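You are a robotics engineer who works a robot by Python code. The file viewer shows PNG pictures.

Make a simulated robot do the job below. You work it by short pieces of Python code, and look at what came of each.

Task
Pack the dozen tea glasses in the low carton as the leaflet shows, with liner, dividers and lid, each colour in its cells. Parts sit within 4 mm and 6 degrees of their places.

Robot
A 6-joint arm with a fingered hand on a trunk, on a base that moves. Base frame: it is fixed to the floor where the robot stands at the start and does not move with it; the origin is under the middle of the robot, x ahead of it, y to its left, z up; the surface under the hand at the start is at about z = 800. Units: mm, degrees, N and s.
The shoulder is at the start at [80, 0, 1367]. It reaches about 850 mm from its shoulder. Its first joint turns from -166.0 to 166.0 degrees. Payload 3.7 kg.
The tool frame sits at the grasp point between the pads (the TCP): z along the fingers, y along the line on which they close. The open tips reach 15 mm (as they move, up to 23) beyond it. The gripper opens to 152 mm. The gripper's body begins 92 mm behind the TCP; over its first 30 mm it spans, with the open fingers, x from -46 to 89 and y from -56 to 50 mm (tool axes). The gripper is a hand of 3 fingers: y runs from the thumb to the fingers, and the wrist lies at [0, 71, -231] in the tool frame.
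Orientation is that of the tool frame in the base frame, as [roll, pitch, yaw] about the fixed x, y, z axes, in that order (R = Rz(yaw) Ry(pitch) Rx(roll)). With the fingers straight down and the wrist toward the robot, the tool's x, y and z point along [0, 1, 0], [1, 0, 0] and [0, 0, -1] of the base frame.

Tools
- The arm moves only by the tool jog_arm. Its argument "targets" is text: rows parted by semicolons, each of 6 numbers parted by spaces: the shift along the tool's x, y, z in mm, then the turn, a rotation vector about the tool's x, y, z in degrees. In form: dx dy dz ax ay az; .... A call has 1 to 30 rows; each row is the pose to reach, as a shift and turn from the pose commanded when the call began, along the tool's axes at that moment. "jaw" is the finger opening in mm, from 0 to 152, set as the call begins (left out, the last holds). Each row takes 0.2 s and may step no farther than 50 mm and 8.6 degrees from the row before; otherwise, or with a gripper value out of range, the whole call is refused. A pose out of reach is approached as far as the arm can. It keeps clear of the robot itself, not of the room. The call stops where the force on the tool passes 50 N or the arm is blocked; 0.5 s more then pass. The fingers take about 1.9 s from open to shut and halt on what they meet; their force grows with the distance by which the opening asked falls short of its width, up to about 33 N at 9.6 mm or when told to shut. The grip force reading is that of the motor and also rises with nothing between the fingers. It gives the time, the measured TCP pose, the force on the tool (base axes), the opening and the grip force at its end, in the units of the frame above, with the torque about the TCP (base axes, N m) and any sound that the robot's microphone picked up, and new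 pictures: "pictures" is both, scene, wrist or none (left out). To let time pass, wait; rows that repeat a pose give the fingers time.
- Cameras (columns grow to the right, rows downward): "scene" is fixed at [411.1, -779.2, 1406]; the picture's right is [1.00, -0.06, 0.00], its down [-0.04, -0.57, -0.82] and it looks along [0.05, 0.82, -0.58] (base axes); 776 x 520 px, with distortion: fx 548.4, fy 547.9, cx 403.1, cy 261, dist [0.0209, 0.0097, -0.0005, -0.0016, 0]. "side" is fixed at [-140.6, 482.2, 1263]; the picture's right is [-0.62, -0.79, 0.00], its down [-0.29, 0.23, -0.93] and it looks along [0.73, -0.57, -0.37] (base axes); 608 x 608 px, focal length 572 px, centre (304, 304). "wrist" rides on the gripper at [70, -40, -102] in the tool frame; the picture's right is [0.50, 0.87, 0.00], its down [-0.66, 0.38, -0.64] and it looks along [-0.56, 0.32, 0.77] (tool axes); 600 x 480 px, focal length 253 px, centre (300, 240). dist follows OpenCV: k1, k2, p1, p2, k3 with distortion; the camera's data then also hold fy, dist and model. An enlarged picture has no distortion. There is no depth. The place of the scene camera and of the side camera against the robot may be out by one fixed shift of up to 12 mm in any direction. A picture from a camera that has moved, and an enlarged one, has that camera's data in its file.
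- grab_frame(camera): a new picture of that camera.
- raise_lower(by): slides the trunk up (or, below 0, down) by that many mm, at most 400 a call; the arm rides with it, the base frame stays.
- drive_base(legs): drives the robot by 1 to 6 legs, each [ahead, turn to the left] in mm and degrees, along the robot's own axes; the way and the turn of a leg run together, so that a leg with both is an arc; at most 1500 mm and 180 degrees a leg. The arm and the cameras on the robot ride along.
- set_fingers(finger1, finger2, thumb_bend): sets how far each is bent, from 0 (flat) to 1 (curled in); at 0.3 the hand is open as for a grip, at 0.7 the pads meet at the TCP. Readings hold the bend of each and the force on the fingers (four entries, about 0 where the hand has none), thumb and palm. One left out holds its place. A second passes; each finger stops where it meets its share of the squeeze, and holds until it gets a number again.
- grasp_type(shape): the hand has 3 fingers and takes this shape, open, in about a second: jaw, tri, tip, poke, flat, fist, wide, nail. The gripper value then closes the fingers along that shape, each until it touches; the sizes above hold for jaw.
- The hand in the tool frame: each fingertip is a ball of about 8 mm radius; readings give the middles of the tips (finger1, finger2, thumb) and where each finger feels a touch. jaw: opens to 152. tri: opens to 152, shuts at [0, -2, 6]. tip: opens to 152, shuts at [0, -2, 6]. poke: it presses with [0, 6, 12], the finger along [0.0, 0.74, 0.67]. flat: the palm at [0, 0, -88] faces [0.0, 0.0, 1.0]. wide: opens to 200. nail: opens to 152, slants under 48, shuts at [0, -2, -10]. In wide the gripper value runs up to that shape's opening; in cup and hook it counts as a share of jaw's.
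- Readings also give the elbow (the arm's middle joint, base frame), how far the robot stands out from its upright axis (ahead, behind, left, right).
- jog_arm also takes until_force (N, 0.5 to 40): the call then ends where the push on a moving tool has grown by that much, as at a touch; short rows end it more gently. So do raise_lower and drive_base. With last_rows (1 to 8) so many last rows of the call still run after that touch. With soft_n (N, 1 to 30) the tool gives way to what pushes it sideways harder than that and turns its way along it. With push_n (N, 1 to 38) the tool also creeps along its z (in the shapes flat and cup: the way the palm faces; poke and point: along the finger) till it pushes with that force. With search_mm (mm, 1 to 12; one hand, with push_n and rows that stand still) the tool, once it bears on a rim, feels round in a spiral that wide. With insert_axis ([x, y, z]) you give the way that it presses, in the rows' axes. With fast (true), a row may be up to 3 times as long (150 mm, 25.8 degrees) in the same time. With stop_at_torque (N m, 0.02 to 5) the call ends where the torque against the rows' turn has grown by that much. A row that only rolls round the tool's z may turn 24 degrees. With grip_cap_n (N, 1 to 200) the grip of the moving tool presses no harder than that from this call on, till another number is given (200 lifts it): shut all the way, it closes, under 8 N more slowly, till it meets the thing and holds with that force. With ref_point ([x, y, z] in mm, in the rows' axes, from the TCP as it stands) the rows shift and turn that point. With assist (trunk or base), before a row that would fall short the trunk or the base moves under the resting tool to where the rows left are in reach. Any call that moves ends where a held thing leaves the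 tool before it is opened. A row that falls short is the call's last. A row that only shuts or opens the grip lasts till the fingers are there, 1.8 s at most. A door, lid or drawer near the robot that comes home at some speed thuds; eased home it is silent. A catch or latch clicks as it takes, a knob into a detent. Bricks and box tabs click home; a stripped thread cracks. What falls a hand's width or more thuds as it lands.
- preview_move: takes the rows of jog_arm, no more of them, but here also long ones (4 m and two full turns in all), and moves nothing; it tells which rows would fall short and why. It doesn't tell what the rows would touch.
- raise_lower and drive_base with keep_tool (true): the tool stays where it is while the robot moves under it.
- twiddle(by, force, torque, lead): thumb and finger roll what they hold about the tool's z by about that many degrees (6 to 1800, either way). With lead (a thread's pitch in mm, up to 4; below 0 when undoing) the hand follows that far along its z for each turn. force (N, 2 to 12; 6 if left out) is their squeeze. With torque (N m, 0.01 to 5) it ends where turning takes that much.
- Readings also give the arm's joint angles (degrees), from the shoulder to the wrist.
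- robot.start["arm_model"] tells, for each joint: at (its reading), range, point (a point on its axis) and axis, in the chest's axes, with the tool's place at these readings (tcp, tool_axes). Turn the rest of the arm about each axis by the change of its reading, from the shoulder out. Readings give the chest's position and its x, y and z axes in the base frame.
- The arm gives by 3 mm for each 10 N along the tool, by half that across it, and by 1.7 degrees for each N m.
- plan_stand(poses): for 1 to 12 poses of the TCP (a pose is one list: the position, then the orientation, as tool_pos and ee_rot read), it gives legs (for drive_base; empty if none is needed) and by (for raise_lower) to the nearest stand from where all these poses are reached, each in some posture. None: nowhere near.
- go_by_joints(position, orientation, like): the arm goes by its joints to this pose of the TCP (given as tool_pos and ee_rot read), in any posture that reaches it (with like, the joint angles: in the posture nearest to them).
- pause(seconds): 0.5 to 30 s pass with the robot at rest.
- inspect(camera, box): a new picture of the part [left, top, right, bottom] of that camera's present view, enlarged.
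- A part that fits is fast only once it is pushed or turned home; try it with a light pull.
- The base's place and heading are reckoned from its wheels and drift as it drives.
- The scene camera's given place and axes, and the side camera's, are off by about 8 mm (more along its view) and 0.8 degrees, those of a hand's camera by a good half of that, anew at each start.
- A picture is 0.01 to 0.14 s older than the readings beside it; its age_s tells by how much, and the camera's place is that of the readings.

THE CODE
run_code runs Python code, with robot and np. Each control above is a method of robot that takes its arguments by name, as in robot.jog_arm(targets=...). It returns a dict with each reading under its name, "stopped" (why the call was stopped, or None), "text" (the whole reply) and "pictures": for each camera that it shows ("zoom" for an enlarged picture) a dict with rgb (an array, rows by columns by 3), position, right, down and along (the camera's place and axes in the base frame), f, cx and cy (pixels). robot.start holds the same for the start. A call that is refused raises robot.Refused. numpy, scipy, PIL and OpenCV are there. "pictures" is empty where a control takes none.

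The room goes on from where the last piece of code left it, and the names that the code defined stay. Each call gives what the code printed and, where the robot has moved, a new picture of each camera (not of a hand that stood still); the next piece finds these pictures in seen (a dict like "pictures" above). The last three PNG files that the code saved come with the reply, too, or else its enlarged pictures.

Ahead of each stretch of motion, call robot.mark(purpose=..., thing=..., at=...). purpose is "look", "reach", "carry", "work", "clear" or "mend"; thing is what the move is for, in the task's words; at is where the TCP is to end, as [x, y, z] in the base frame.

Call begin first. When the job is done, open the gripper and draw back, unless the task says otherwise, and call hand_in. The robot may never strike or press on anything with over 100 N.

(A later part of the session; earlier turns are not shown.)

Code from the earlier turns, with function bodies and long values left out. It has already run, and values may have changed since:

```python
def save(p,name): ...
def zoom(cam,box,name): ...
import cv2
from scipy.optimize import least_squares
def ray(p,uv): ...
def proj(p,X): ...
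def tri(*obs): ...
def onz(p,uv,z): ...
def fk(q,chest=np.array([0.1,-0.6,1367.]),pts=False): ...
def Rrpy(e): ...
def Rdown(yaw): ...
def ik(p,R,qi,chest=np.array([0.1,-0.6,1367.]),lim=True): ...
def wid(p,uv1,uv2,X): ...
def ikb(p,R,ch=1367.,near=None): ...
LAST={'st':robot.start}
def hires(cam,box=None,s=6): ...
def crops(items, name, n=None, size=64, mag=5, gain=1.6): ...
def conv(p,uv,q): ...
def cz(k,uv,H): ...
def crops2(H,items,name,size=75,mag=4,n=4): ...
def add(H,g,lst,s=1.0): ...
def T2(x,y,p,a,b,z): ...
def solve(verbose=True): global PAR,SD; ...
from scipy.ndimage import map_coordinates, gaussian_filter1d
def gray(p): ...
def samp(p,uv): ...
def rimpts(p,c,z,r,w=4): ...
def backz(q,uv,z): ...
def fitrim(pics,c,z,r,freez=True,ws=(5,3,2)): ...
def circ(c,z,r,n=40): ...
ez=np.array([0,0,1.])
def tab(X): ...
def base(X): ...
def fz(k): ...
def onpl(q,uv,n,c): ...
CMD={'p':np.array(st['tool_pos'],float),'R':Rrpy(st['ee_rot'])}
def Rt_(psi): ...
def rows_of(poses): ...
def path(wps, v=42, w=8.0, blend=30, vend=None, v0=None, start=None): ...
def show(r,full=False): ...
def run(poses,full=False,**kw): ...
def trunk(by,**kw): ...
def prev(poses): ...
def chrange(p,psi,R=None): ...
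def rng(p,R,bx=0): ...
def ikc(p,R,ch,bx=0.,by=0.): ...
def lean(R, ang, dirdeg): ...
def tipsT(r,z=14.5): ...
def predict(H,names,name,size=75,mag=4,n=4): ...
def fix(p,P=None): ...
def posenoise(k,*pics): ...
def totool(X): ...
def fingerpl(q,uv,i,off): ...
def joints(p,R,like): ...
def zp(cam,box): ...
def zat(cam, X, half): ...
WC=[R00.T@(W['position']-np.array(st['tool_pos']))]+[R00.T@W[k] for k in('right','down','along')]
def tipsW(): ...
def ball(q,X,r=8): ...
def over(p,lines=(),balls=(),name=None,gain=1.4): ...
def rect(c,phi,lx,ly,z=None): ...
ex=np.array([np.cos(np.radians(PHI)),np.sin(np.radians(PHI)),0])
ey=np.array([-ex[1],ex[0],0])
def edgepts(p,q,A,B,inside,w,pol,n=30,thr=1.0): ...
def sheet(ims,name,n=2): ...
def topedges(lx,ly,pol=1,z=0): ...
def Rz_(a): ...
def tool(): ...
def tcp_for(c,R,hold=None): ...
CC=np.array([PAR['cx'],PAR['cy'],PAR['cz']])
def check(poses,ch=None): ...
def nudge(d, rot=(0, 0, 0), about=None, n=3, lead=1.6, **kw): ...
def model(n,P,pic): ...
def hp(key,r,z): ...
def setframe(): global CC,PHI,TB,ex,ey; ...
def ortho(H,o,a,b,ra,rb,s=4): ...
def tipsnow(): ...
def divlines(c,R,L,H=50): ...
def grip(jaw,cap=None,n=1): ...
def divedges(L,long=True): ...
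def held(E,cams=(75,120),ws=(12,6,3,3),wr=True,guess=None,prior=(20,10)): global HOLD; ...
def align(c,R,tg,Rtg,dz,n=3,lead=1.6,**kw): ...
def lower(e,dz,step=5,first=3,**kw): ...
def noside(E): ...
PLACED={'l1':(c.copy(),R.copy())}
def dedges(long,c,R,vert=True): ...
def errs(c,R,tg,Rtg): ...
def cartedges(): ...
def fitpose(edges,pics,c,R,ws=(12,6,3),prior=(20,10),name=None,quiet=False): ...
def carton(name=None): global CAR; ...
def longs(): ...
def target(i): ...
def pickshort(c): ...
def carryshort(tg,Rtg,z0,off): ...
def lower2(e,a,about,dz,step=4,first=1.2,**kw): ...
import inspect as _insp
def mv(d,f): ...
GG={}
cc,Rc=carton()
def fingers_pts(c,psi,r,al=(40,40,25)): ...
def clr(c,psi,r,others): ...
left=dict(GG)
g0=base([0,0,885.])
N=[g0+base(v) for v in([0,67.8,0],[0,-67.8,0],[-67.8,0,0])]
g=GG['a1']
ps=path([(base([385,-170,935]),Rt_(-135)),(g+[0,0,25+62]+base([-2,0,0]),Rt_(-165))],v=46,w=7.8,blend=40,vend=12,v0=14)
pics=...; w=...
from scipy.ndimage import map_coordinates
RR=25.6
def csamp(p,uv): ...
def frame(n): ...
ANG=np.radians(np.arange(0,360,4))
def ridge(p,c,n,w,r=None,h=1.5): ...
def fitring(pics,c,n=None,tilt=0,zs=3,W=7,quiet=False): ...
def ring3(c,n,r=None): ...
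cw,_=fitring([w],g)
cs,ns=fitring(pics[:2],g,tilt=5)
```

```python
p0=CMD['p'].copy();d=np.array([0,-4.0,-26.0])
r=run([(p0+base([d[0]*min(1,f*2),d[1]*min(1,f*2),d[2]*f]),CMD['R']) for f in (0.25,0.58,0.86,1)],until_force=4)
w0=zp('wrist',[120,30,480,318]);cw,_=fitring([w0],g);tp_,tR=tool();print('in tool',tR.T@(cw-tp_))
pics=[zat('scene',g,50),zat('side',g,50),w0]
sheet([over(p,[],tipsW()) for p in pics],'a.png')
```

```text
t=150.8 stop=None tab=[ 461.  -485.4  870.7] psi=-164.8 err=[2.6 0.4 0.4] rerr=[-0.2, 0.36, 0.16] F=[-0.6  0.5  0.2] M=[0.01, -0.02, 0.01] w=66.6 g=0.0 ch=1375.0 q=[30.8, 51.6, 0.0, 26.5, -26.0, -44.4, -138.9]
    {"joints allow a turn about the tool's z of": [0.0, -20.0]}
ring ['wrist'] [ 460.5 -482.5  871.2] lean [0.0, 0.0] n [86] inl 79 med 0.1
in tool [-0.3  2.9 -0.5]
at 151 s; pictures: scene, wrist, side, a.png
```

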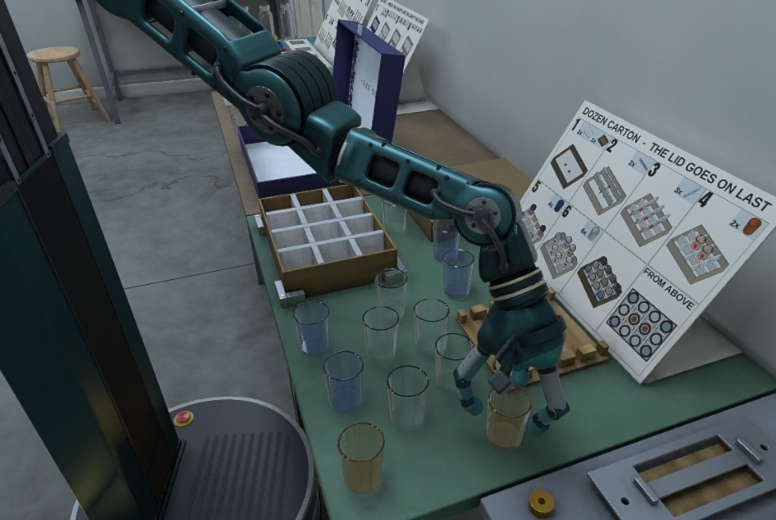

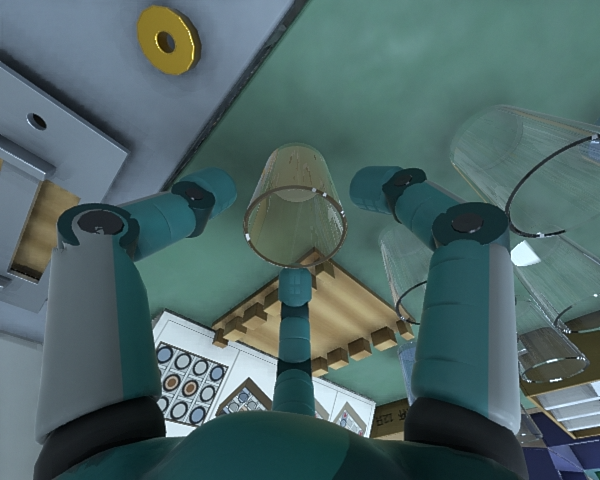

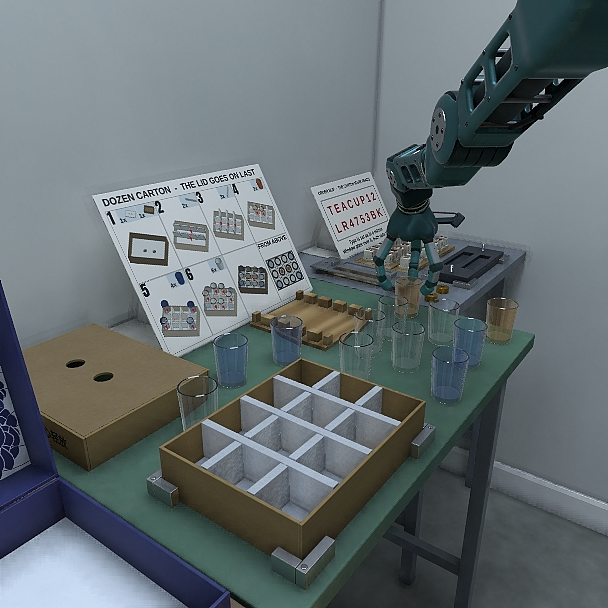

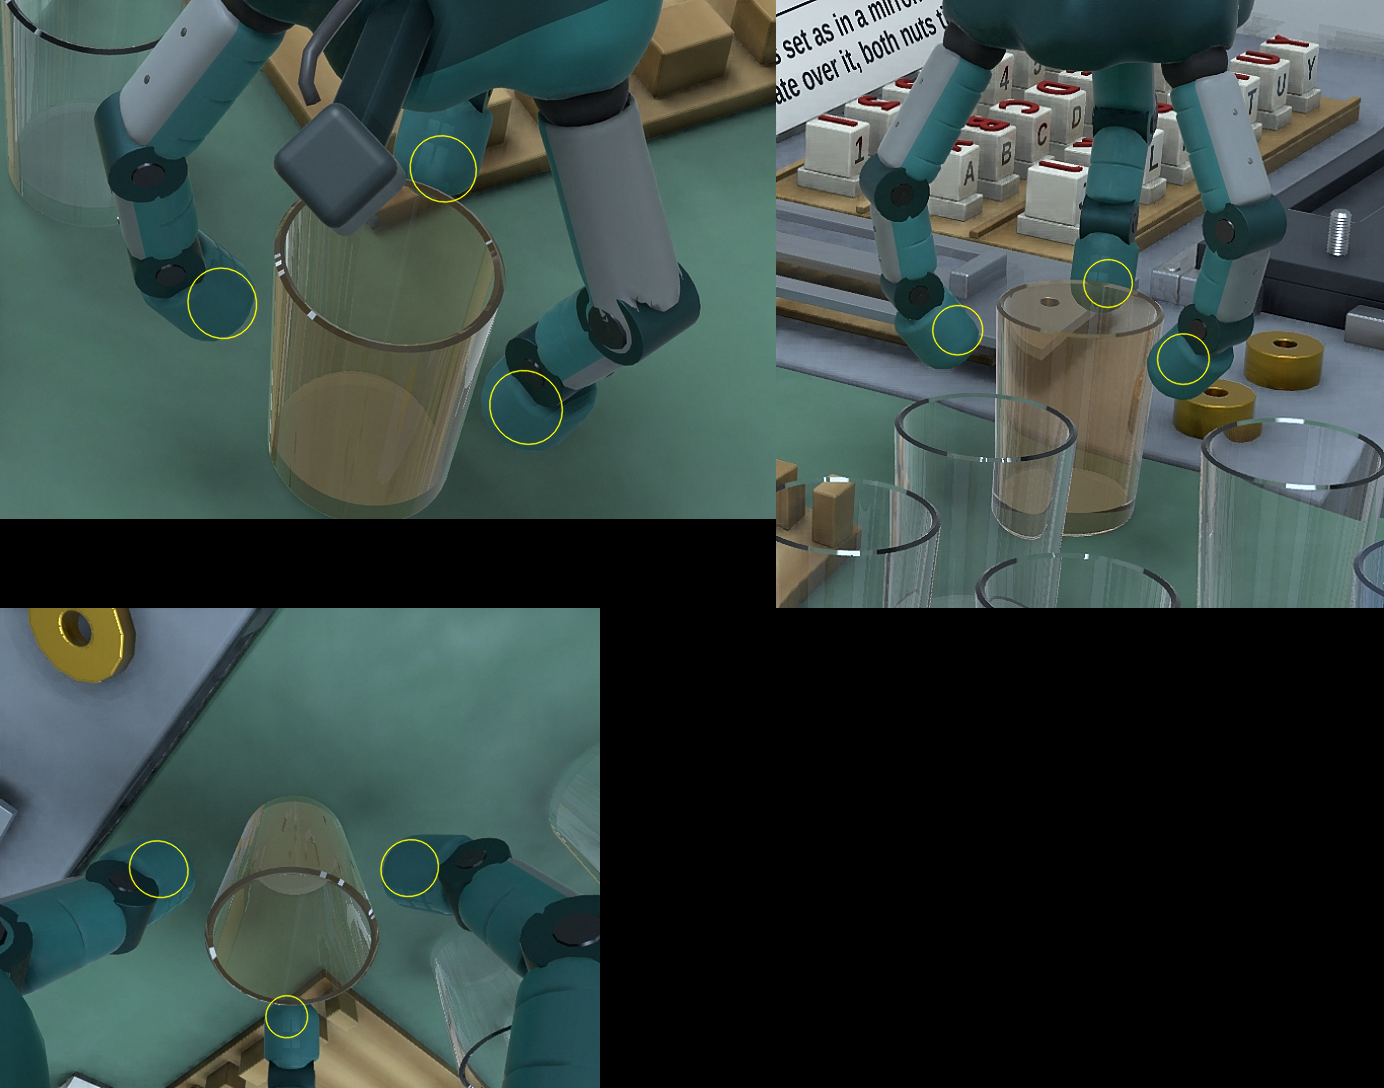

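```python
r=grip(40,8,n=1)
print(WC)
for p in (w,w0): 
    s=p['st'];Rm=Rrpy(s['ee_rot']);q=fix(p);print(Rm.T@(q['position']-s['tool_pos']),np.round(Rm.T@q['along'],4).tolist(),np.round(Rm.T@q['right'],4).tolist(),np.round(Rm.T@p['along'],4).tolist())
w1=zp('wrist',[120,30,480,318]);cw,nw=fitring([w1],g,tilt=5);tp_,tR=tool();print('in tool',tR.T@(cw-tp_))
pics=[zat('scene',g,50),zat('side',g,50),w1]
cs,ns=fitring(pics[:2],g,tilt=5)
sheet([over(pics[0],[ring3(cs,ns)],tipsW()),over(pics[1],[ring3(cs,ns)],tipsW()),over(w1,[ring3(cw,nw),ring3(cw-nw*71.5,nw,22)],tipsW())],'a.png')
```

```text
t=151.7 stop=None tab=[ 462.4 -483.8  871.2] psi=-164.9 err=[4.  2.  0.9] rerr=[-0.2, 0.36, 0.06] F=[-0.2 -0.  -0.6] M=[0.01, -0.04, 0.01] w=50.5 g=8.0 ch=1375.0 q=[30.8, 51.5, 0.0, 26.5, -26.1, -44.5, -138.9]
    {'mean force': [-0.16, -0.19, 0.28], 'touch': [[23.3, 13.0, 4.7], [-22.0, 13.3, 4.7], [1.1, -26.7, 5.7]], "joints allow a turn about the tool's z of": [0.0, -20.0]}
    bend [0.57, 0.58, 0.57] ff [5.9, 5.6, 0.0, 0.1, 5.6, 0.0] tips [[28.4, 17.3, 5.0], [-27.8, 16.1, 6.2], [0.1, -32.5, 4.4]]
[array([  70.6,  -41. , -101.6]), array([0.5, 0.9, 0. ]), array([-0.7,  0.4, -0.6]), array([-0.6,  0.3,  0.8])]
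[  72.8  -34.8 -102.1] [-0.5604, 0.3214, 0.7634] [0.4962, 0.8681, -0.0012] [-0.5578, 0.3208, 0.7655]
[  71.5  -35.1 -103.1] [-0.5614, 0.3198, 0.7633] [0.4951, 0.8689, 0.0001] [-0.5589, 0.3192, 0.7654]
ring ['wrist'] [ 461.  -482.8  870.7] lean [-0.67, -0.87] n [78] inl 65 med 0.09
in tool [1.1 1.4 0.5]
ring ['scene', 'side'] [ 460.2 -481.5  871.2] lean [-0.23, 0.2] n [63, 57] inl 84 med 0.16
at 152 s; pictures: scene, wrist, side, a.png
```

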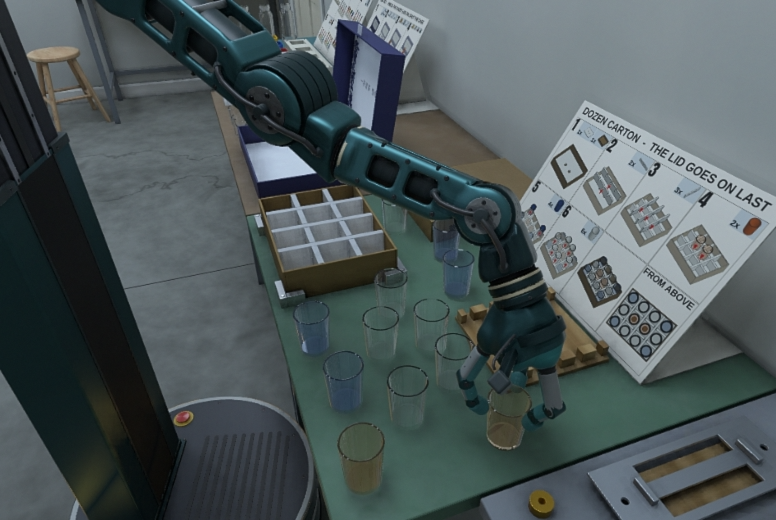

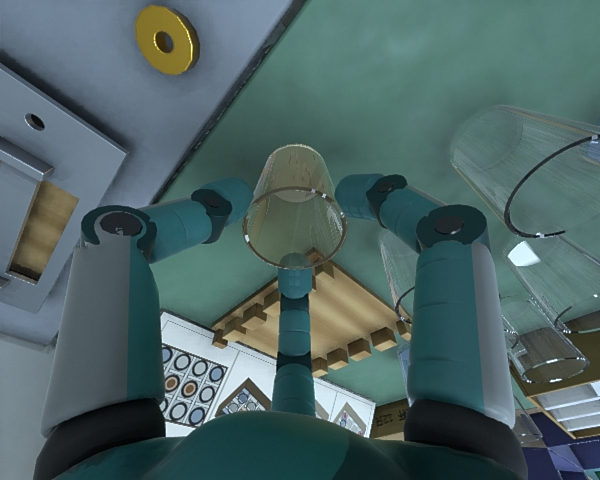

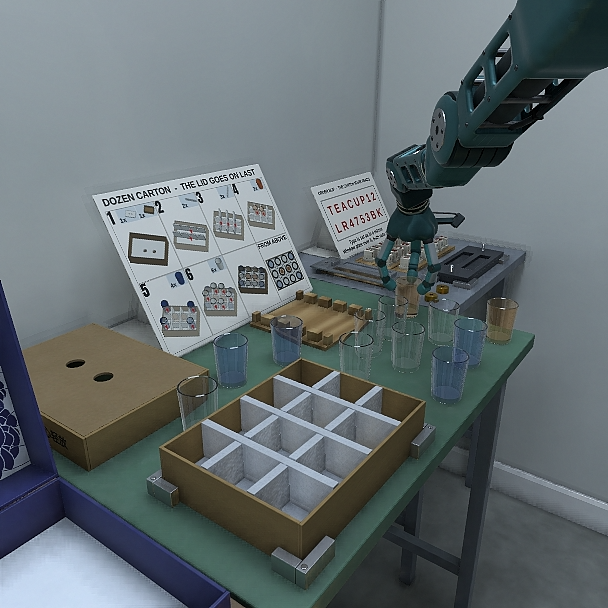

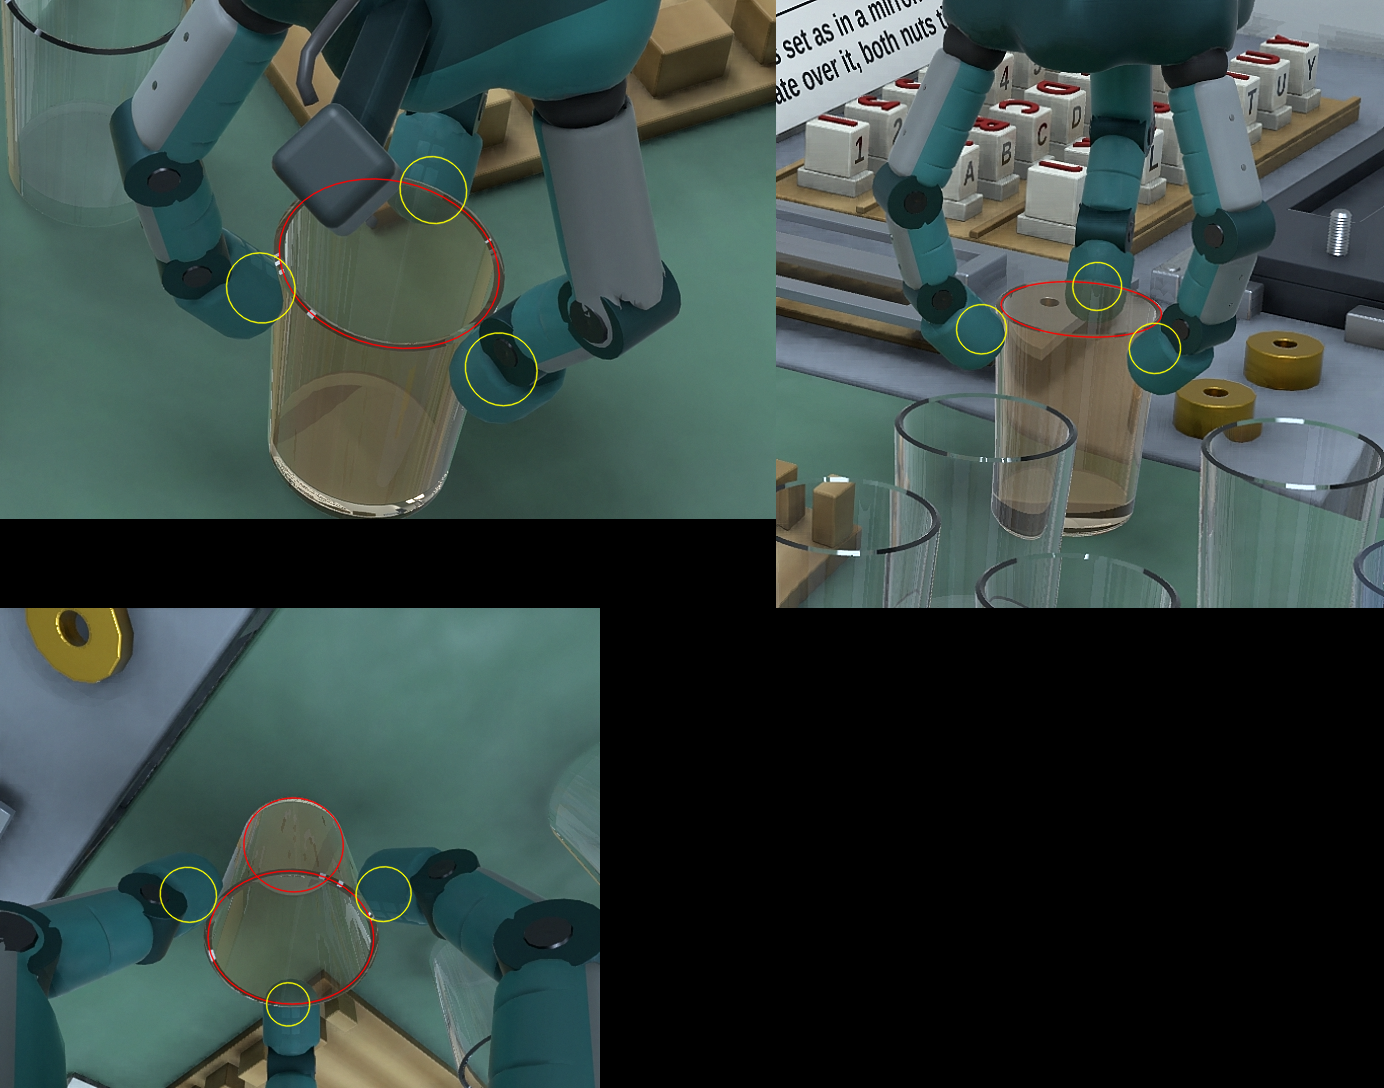

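```python
_fix_old=fix
def fix(p,P=None): return p if p.get('fixed') else _fix_old(p,P)
_T=[]
for p in (w,w0,w1):
    s=p['st'];Rm=Rrpy(s['ee_rot']);q=fix(p);_T.append(np.stack([Rm.T@(q['position']-s['tool_pos'])]+[Rm.T@q[k] for k in('right','down','along')]))
WT=np.mean(_T,0);u_,_,v_=np.linalg.svd(WT[1:]);WT[1:]=u_@v_
def wfix(p):
    q=dict(fix(p));s=p['st'];Rm=Rrpy(s['ee_rot'])
    q.update(rgb=p['rgb'],cam='wrist',st=s,position=np.array(s['tool_pos'])+Rm@WT[0],right=Rm@WT[1],down=Rm@WT[2],along=Rm@WT[3],fixed=True);q.pop('fl',None);return q
def wpic(box=(120,30,480,318)): return wfix(zp('wrist',list(box)))
for p in (w,w0,w1):
    q=wfix(p);c_,n_=fitring([q],g);c2_,n2_=fitring([q],g,tilt=5);s=p['st'];Rm=Rrpy(s['ee_rot']);print('tool',np.round(Rm.T@(c_-s['tool_pos']),2).tolist(),np.round(Rm.T@(c2_-s['tool_pos']),2).tolist(),np.round(np.degrees(Rm.T@n2_)[:2],2).tolist())
GREF=Rm.T@(c_-s['tool_pos'])-[0.5,0.2,0]
def grid(name=None,ws=(5,3,3)):
    global CELL,cc,Rc
    pics=[zat('scene',CC,62),zat('side',CC,130)]
    for k in PLACED:
        c_,R_=PLACED[k];yaw=np.degrees(np.arctan2(R_[1,0],R_[0,0]))
        PLACED[k]=fitpose(dedges(k[0]=='l',c_,R_,vert=False),pics,c_*[1,1,0]+[0,0,863.3],Rz_(yaw),ws=ws,prior=(5,5,0,0,0,3))
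    cc,Rc=carton();print(tab(cc))
    if name:
        Ls=[np.array([PLACED[k][0]+PLACED[k][1]@np.array(e_[0],float),PLACED[k][0]+PLACED[k][1]@np.array(e_[1],float)]) for k in PLACED for e_ in dedges(k[0]=='l',*PLACED[k],vert=False)]
        sheet([over(p,Ls) for p in pics],name)
grid('b.png')
```

```text
ring ['wrist'] [ 460.1 -482.6  870.1] lean [0.0, 0.0] n [83] inl 76 med 0.1
ring ['wrist'] [ 460.3 -482.4  869.5] lean [-0.36, -0.87] n [83] inl 76 med 0.09
tool [1.01, -1.73, 26.15] [0.71, -1.61, 26.74] [0.98, -0.84]
ring ['wrist'] [ 459.5 -483.2  870.6] lean [0.0, 0.0] n [86] inl 79 med 0.1
ring ['wrist'] [ 459.9 -482.9  869.9] lean [-0.43, -0.87] n [87] inl 83 med 0.08
tool [0.87, 2.49, 0.12] [0.45, 2.69, 0.79] [1.04, -0.82]
ring ['wrist'] [ 461.1 -481.7  871.8] lean [0.0, 0.0] n [74] inl 64 med 0.11
ring ['wrist'] [ 461.6 -481.4  871. ] lean [-0.67, -0.88] n [79] inl 64 med 0.09
tool [0.69, 2.36, -0.58] [0.19, 2.62, 0.16] [1.28, -0.77]
fit [384.1  25.4 863.3] yaw -0.47 top leans [0.0, 0.0] n 600 inl 599 med 0.03
fit [317.1  25.9 863.3] yaw -0.78 top leans [0.0, 0.0] n 600 inl 600 med 0.23
fit [350.4  25.5 863.3] yaw 89.12 top leans [0.0, 0.0] n 360 inl 360 med 0.22
fit [351.3  93.8 863.3] yaw 89.23 top leans [0.0, 0.0] n 360 inl 360 med 0.03
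fit [349.6 -42.1 863.3] yaw 89.44 top leans [0.0, 0.0] n 360 inl 360 med 0.01
fit [350.3  26.2 863.4] yaw -0.15 top leans [0.0, 0.0] n 238 inl 233 med 0.25
[350.3  26.1 862.8]
at 152 s; pictures: b.png
```

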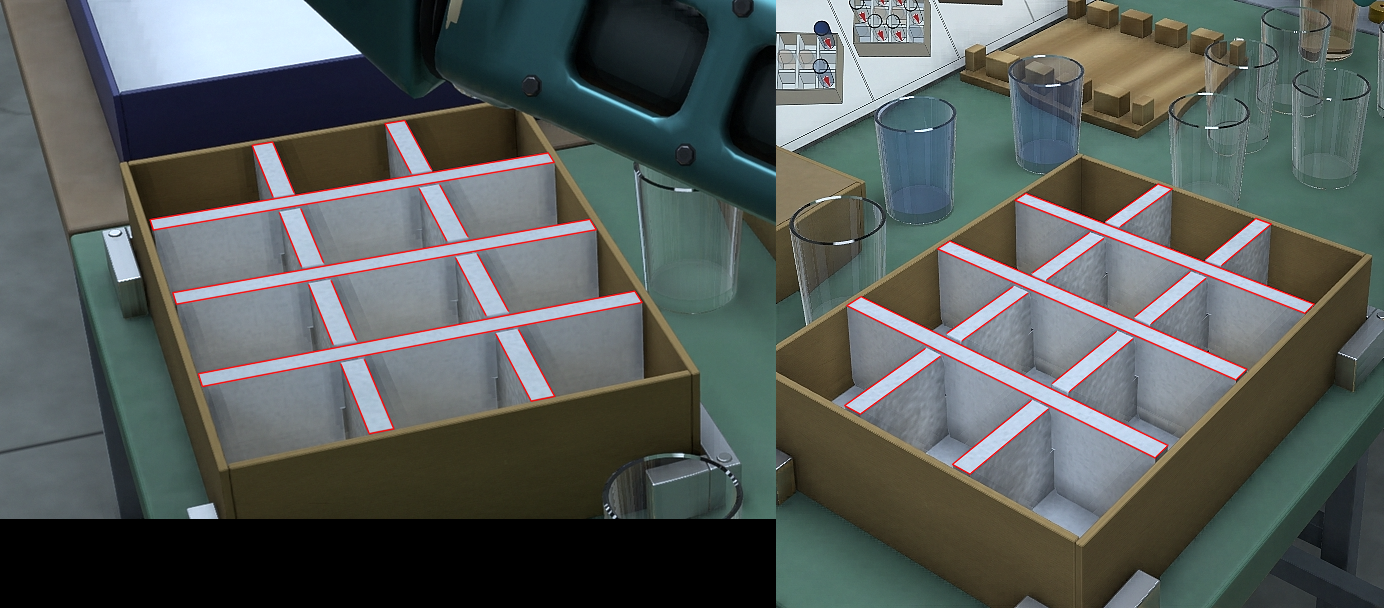

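```python
GC=np.array([350.4,25.9]);GY=-0.4
def cell(ix,iy):
    a=np.radians(GY);v=np.array([ix,iy])*67.8
    return base([GC[0]+v[0]*np.cos(a)-v[1]*np.sin(a),GC[1]+v[0]*np.sin(a)+v[1]*np.cos(a),884.7])
NB=np.radians([1.0,-0.83,0])
def inhand(quiet=False):
    q=wpic();tp_,tR=tool();c_,n_=fitring([q],tp_+tR@GREF,-tR[:,2],tilt=5,W=5,quiet=True);c0_,_=fitring([q],c_,-tR[:,2]*1.0,W=3,quiet=True)
    nt=tR.T@n_-NB;nt/=np.linalg.norm(nt)
    if not quiet: print('in hand',np.round(tR.T@(c0_-tp_)-GREF,2).tolist(),'tilt tool',np.round(np.degrees(nt[:2]),2).tolist(),'world',np.round(np.degrees(tab(tR@nt)[:2]),2).tolist())
    return q,c_,n_,tR@nt
def seeglass(c0=None,name='a.png',tilt=4,W=7):
    q,cw,nw,n=inhand();c0=cw if c0 is None else c0
    pics=[zat('scene',c0-[0,0,25],44),zat('side',c0-[0,0,25],75)]
    cs,ns=fitring(pics,c0,n,tilt=tilt,W=W);print('  wrist says',tab(cw))
    m=(ns+n)/2;m/=np.linalg.norm(m)
    sheet([over(p,[ring3(cs,m),ring3(cs-m*71.5,m,22)]) for p in pics]+[over(q,[ring3(cw,nw),ring3(cw-nw*71.5,nw,22)])],name)
    return cs,m
T=cell(0,-.5);CMD['p']=np.array(LAST['st']['tool_pos'],float)
robot.mark(purpose='carry',thing='amber tea glass',at=[float(v) for v in T])
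r=trunk(103.5)
ps=path([(base([378,-130,965]),Rt_(-152)),(T+base([-1,-2,60]),Rt_(-148))],v=44,w=7.5,blend=40,vend=7,v0=14)
if check(ps):
    r=run(ps,full=True);cs,m=seeglass();print('to go rim',tab(T-cs),'base',tab(T-ez*71.5-(cs-m*71.5)))
```

```text
t=153.5 stop=None tab=[ 461.9 -484.9  973.2] psi=-164.9 err=[-0.5 -1.1 -1.5] rerr=[-0.2, 0.36, 0.06] F=[ 0.   0.4 -1.1] M=[0.02, -0.02, 0.01] w=50.4 g=7.8 ch=1476.8 q=[30.8, 51.7, 0.0, 26.0, -26.2, -44.1, -138.6]
    {'touch': [[22.8, 13.4, 5.3], [-22.1, 14.1, 5.8], [0.7, -25.6, 5.1]]}
rows 13 bad [] jump [] [[45, -54, -144, 1249], [75, -67, -147, 1186], [94, -74, -146, 1154], [107, -80, -140, 1138], [115, -85, -131, 1134], [116, -90, -118, 1134], [115, -94, -112, 1134]] [115, -94, -112, 1134]
t=156.6 stop=None tab=[345.   -9.6 942.8] psi=-148.0 err=[-4.1  0.4 -1.9] rerr=[-0.38, 0.23, -0.04] F=[-0.3 -0.2 -0.5] M=[0.02, -0.03, 0.01] w=50.3 g=7.7 ch=1476.8 q=[-33.8, -8.9, 0.0, 114.9, -38.9, -93.5, -111.4]
    {'touch': [[23.7, 12.5, 5.7], [-21.8, 14.6, 5.5], [0.5, -26.0, 4.6]], "joints allow a turn about the tool's z of": [30.0, -50.0]}
    bend [0.57, 0.58, 0.57] ff [6.1, 5.9, 0.0, 0.1, 5.9, 0.1] tips [[28.4, 17.3, 5.0], [-27.8, 16.1, 6.2], [0.1, -32.5, 4.4]]
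in hand [0.6, -0.03, -0.71] tilt tool [0.23, 0.25] world [-0.1, 0.47]
ring ['scene', 'side'] [344.7  -8.3 944.3] lean [-0.12, 0.11] n [74, 78] inl 117 med 0.19
  wrist says [343.5  -7.5 943. ]
to go rim [  5.5   0.3 -59.6] base [  5.3   0.7 -59.6]
at 157 s; pictures: scene, wrist, side, a.png
```

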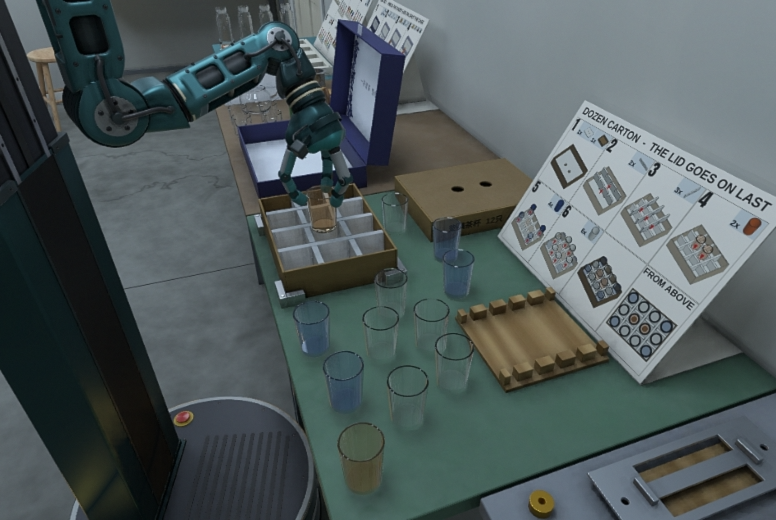

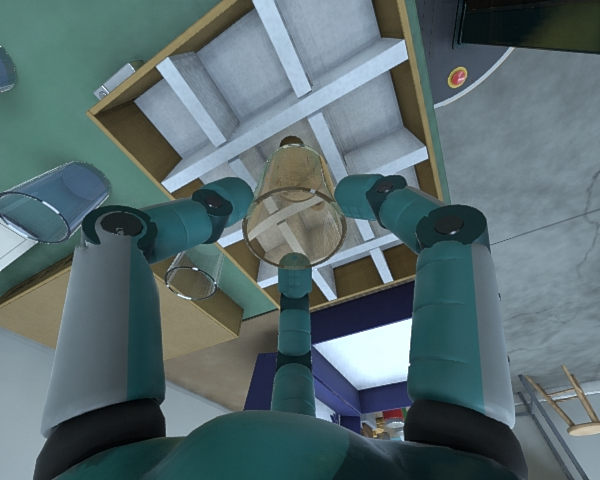

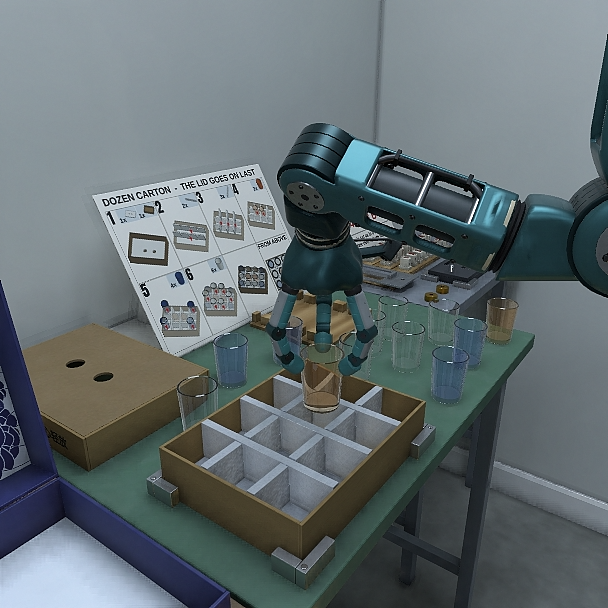

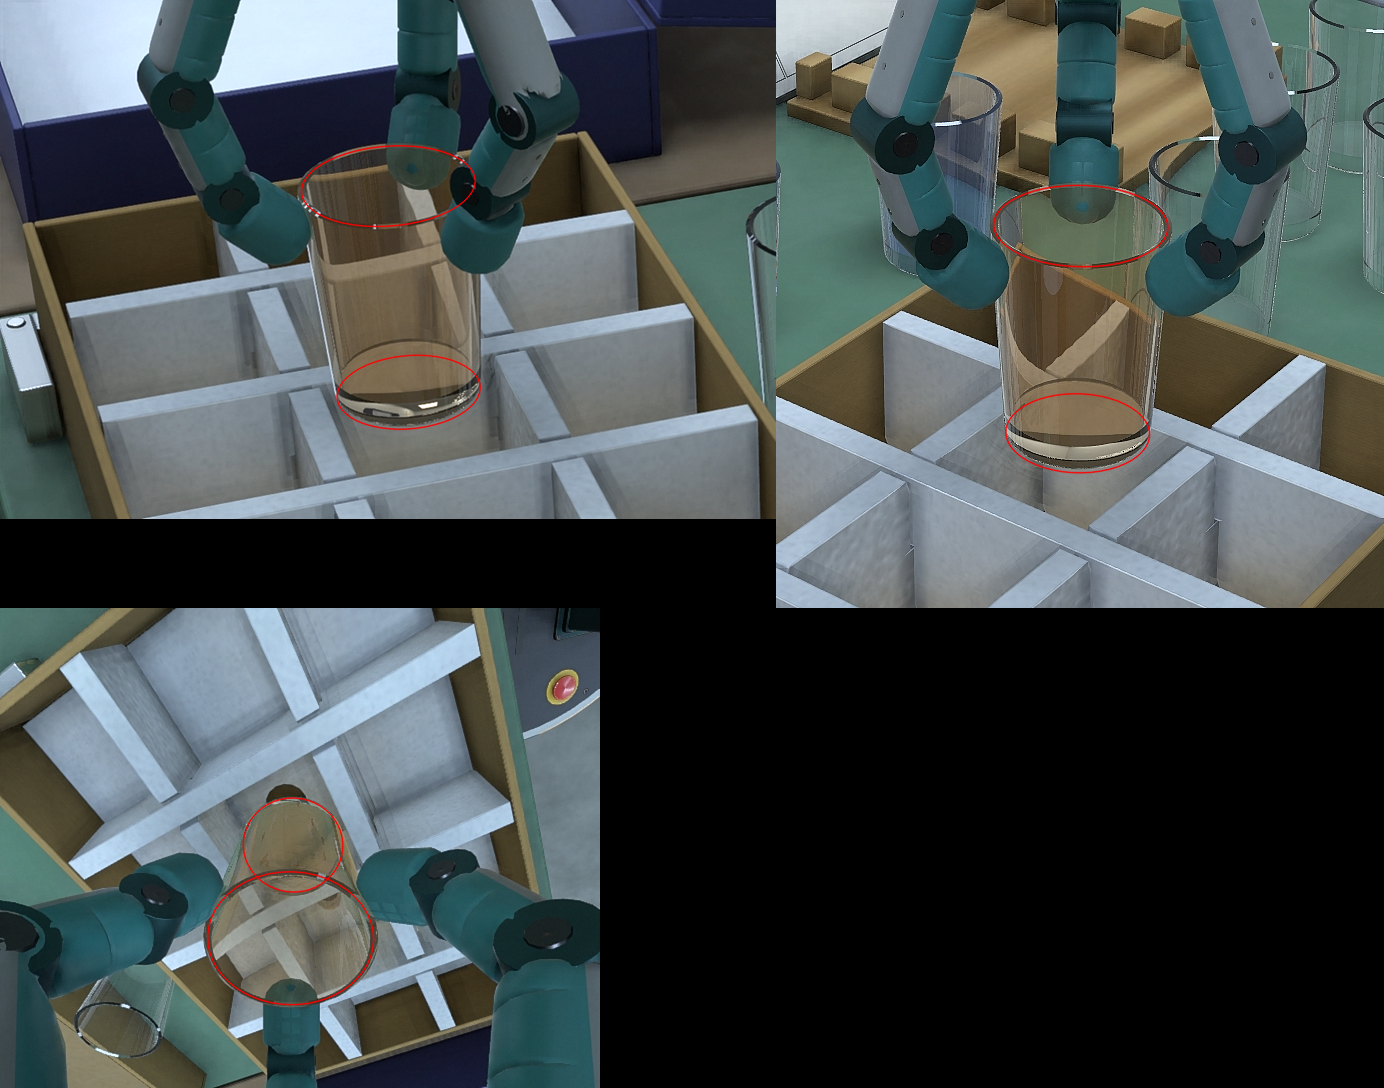

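```python
def down(e,dz,fs,lead=6.0,**kw):
    p0=CMD['p'].copy()
    return run([(p0+base([e[0]*min(1,f*dz/lead),e[1]*min(1,f*dz/lead),-dz*f]),CMD['R']) for f in fs],**kw)
e=tab(T-(cs-m*60))
r=down(e,50,(0.08,0.26,0.52,0.78,0.94,1),lead=8)
cs,m=seeglass(W=4);print('to go rim',tab(T-cs),'base',tab(T-ez*71.5-(cs-m*71.5)))
e=tab(T-ez*71.5-(cs-m*71.5))
if np.abs(e[:2]).max()<3:
    r=down(e,-e[2]+1.0,(0.35,0.65,0.85,1),lead=4,until_force=2.5,full=True)
    cs,m=seeglass(W=4);print('to go rim',tab(T-cs),'base',tab(T-ez*71.5-(cs-m*71.5)))
```

```text
t=158.1 stop=None tab=[352.2 -10.2 891.3] psi=-147.9 err=[-2.3 -0.9 -3.4] rerr=[-0.3, 0.29, 0.06] F=[-0.5  0.5 -1.5] M=[0.04, -0.01, 0.0] w=50.3 g=7.9 ch=1476.8 q=[-33.2, -8.1, 0.0, 103.0, -38.7, -84.5, -105.0]
    {'touch': [[23.1, 13.4, 5.4], [-21.1, 14.1, 4.9], [1.5, -26.3, 5.4]], "joints allow a turn about the tool's z of": [50.0, -50.0]}
in hand [0.54, 0.03, -0.5] tilt tool [0.68, 0.51] world [-0.56, 0.37]
ring ['scene', 'side'] [352.8  -8.5 893.2] lean [0.02, 0.03] n [72, 83] inl 130 med 0.1
  wrist says [350.8  -8.  891.1]
to go rim [-2.7  0.5 -8.5] base [-3.   0.7 -8.5]
t=159.2 stop=None tab=[348.5  -9.7 883.6] psi=-147.9 err=[-3.1 -1.  -1.6] rerr=[-0.3, 0.29, 0.06] F=[-0.4 -0.1  0.8] M=[0.02, 0.04, 0.01] w=50.3 g=7.7 ch=1476.8 q=[-33.6, -8.5, 0.0, 101.7, -38.9, -83.4, -103.5]
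    {'touch': [[23.0, 12.8, 5.0], [-22.2, 13.8, 4.7], [1.4, -26.2, 5.0]], "joints allow a turn about the tool's z of": [50.0, -50.0]}
    bend [0.57, 0.58, 0.57] ff [6.4, 6.1, 0.1, 0.0, 6.0, 0.0] tips [[28.4, 17.3, 5.0], [-27.8, 16.1, 6.2], [0.1, -32.5, 4.4]]
in hand [0.61, 0.02, -0.7] tilt tool [0.31, 0.4] world [-0.19, 0.47]
ring ['scene', 'side'] [349.1  -7.7 885.4] lean [-0.07, 0.02] n [76, 78] inl 128 med 0.11
  wrist says [346.9  -7.6 883.9]
to go rim [ 1.1 -0.3 -0.7] base [ 0.9  0.  -0.7]
at 159 s; pictures: scene, wrist, side, a.png
```

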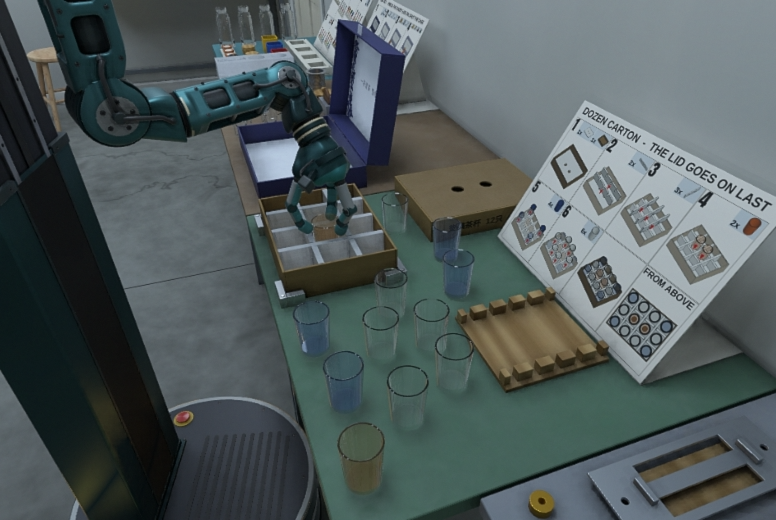

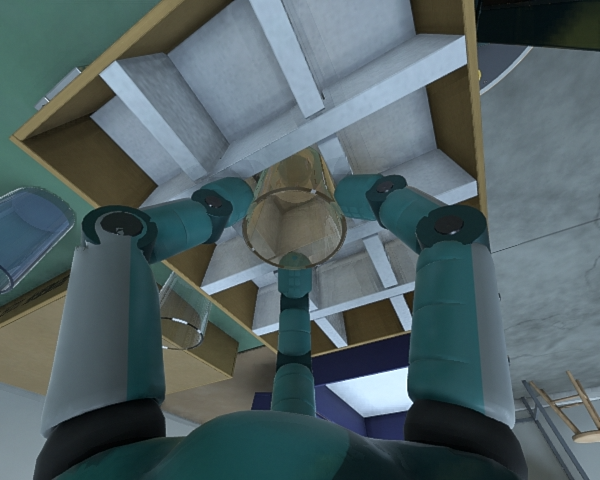

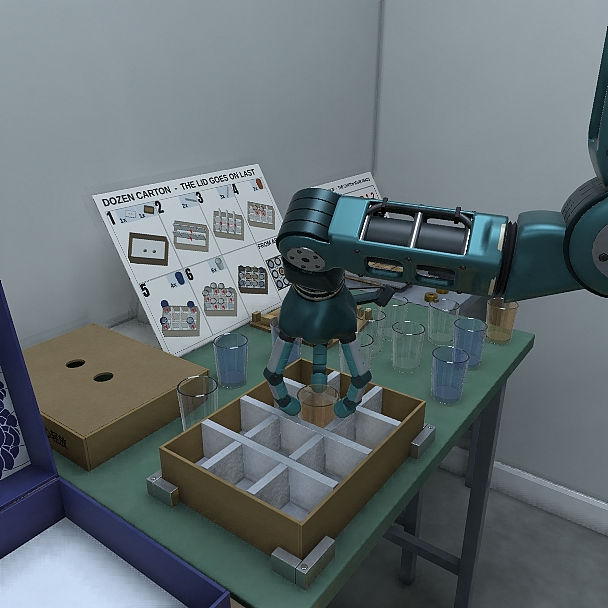

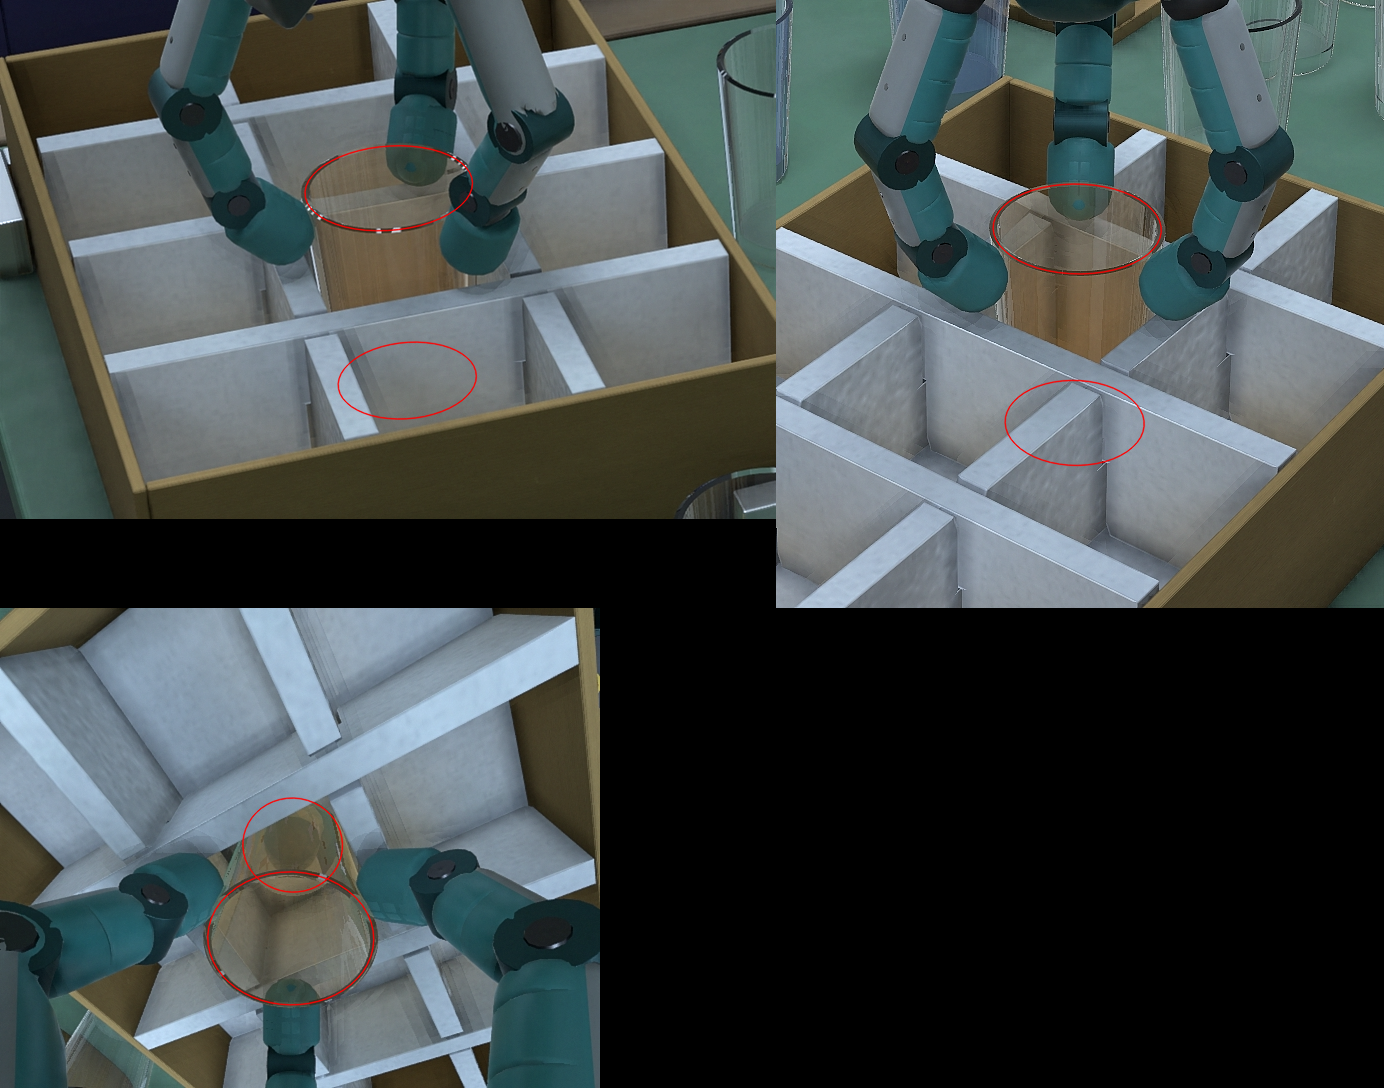

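```python
robot.mark(purpose='clear',thing='amber tea glass',at=[float(v) for v in T+[0,0,30]])
r=grip(58,n=1)
cs,m=seeglass(W=4);print('to go rim',tab(T-cs))
```

```text
t=160.5 stop=None tab=[348.4  -9.6 883.5] psi=-147.9 err=[-3.2 -1.  -1.7] rerr=[-0.24, 0.2, 0.06] F=[-1.  -0.2  0.3] M=[-0.02, 0.06, 0.0] w=57.9 g=0.1 ch=1476.8 q=[-33.6, -8.5, 0.0, 101.6, -38.9, -83.3, -103.5]
    {'mean force': [0.15, 0.17, 0.29], "joints allow a turn about the tool's z of": [50.0, -50.0]}
    bend [0.55, 0.55, 0.55] ff [0.1, 0.1, 0.0, 0.1, 0.1, 0.1] tips [[32.2, 18.0, 6.6], [-31.7, 18.0, 5.8], [0.0, -37.8, 6.4]]
in hand [0.32, 0.18, -0.6] tilt tool [0.06, 0.19] world [0.05, 0.37]
ring ['scene', 'side'] [349.1  -7.8 885.3] lean [-0.04, 0.03] n [81, 82] inl 136 med 0.11
  wrist says [346.9  -7.6 883.9]
to go rim [ 1.1 -0.2 -0.6]
at 161 s; pictures: scene, wrist, side, a.png
```

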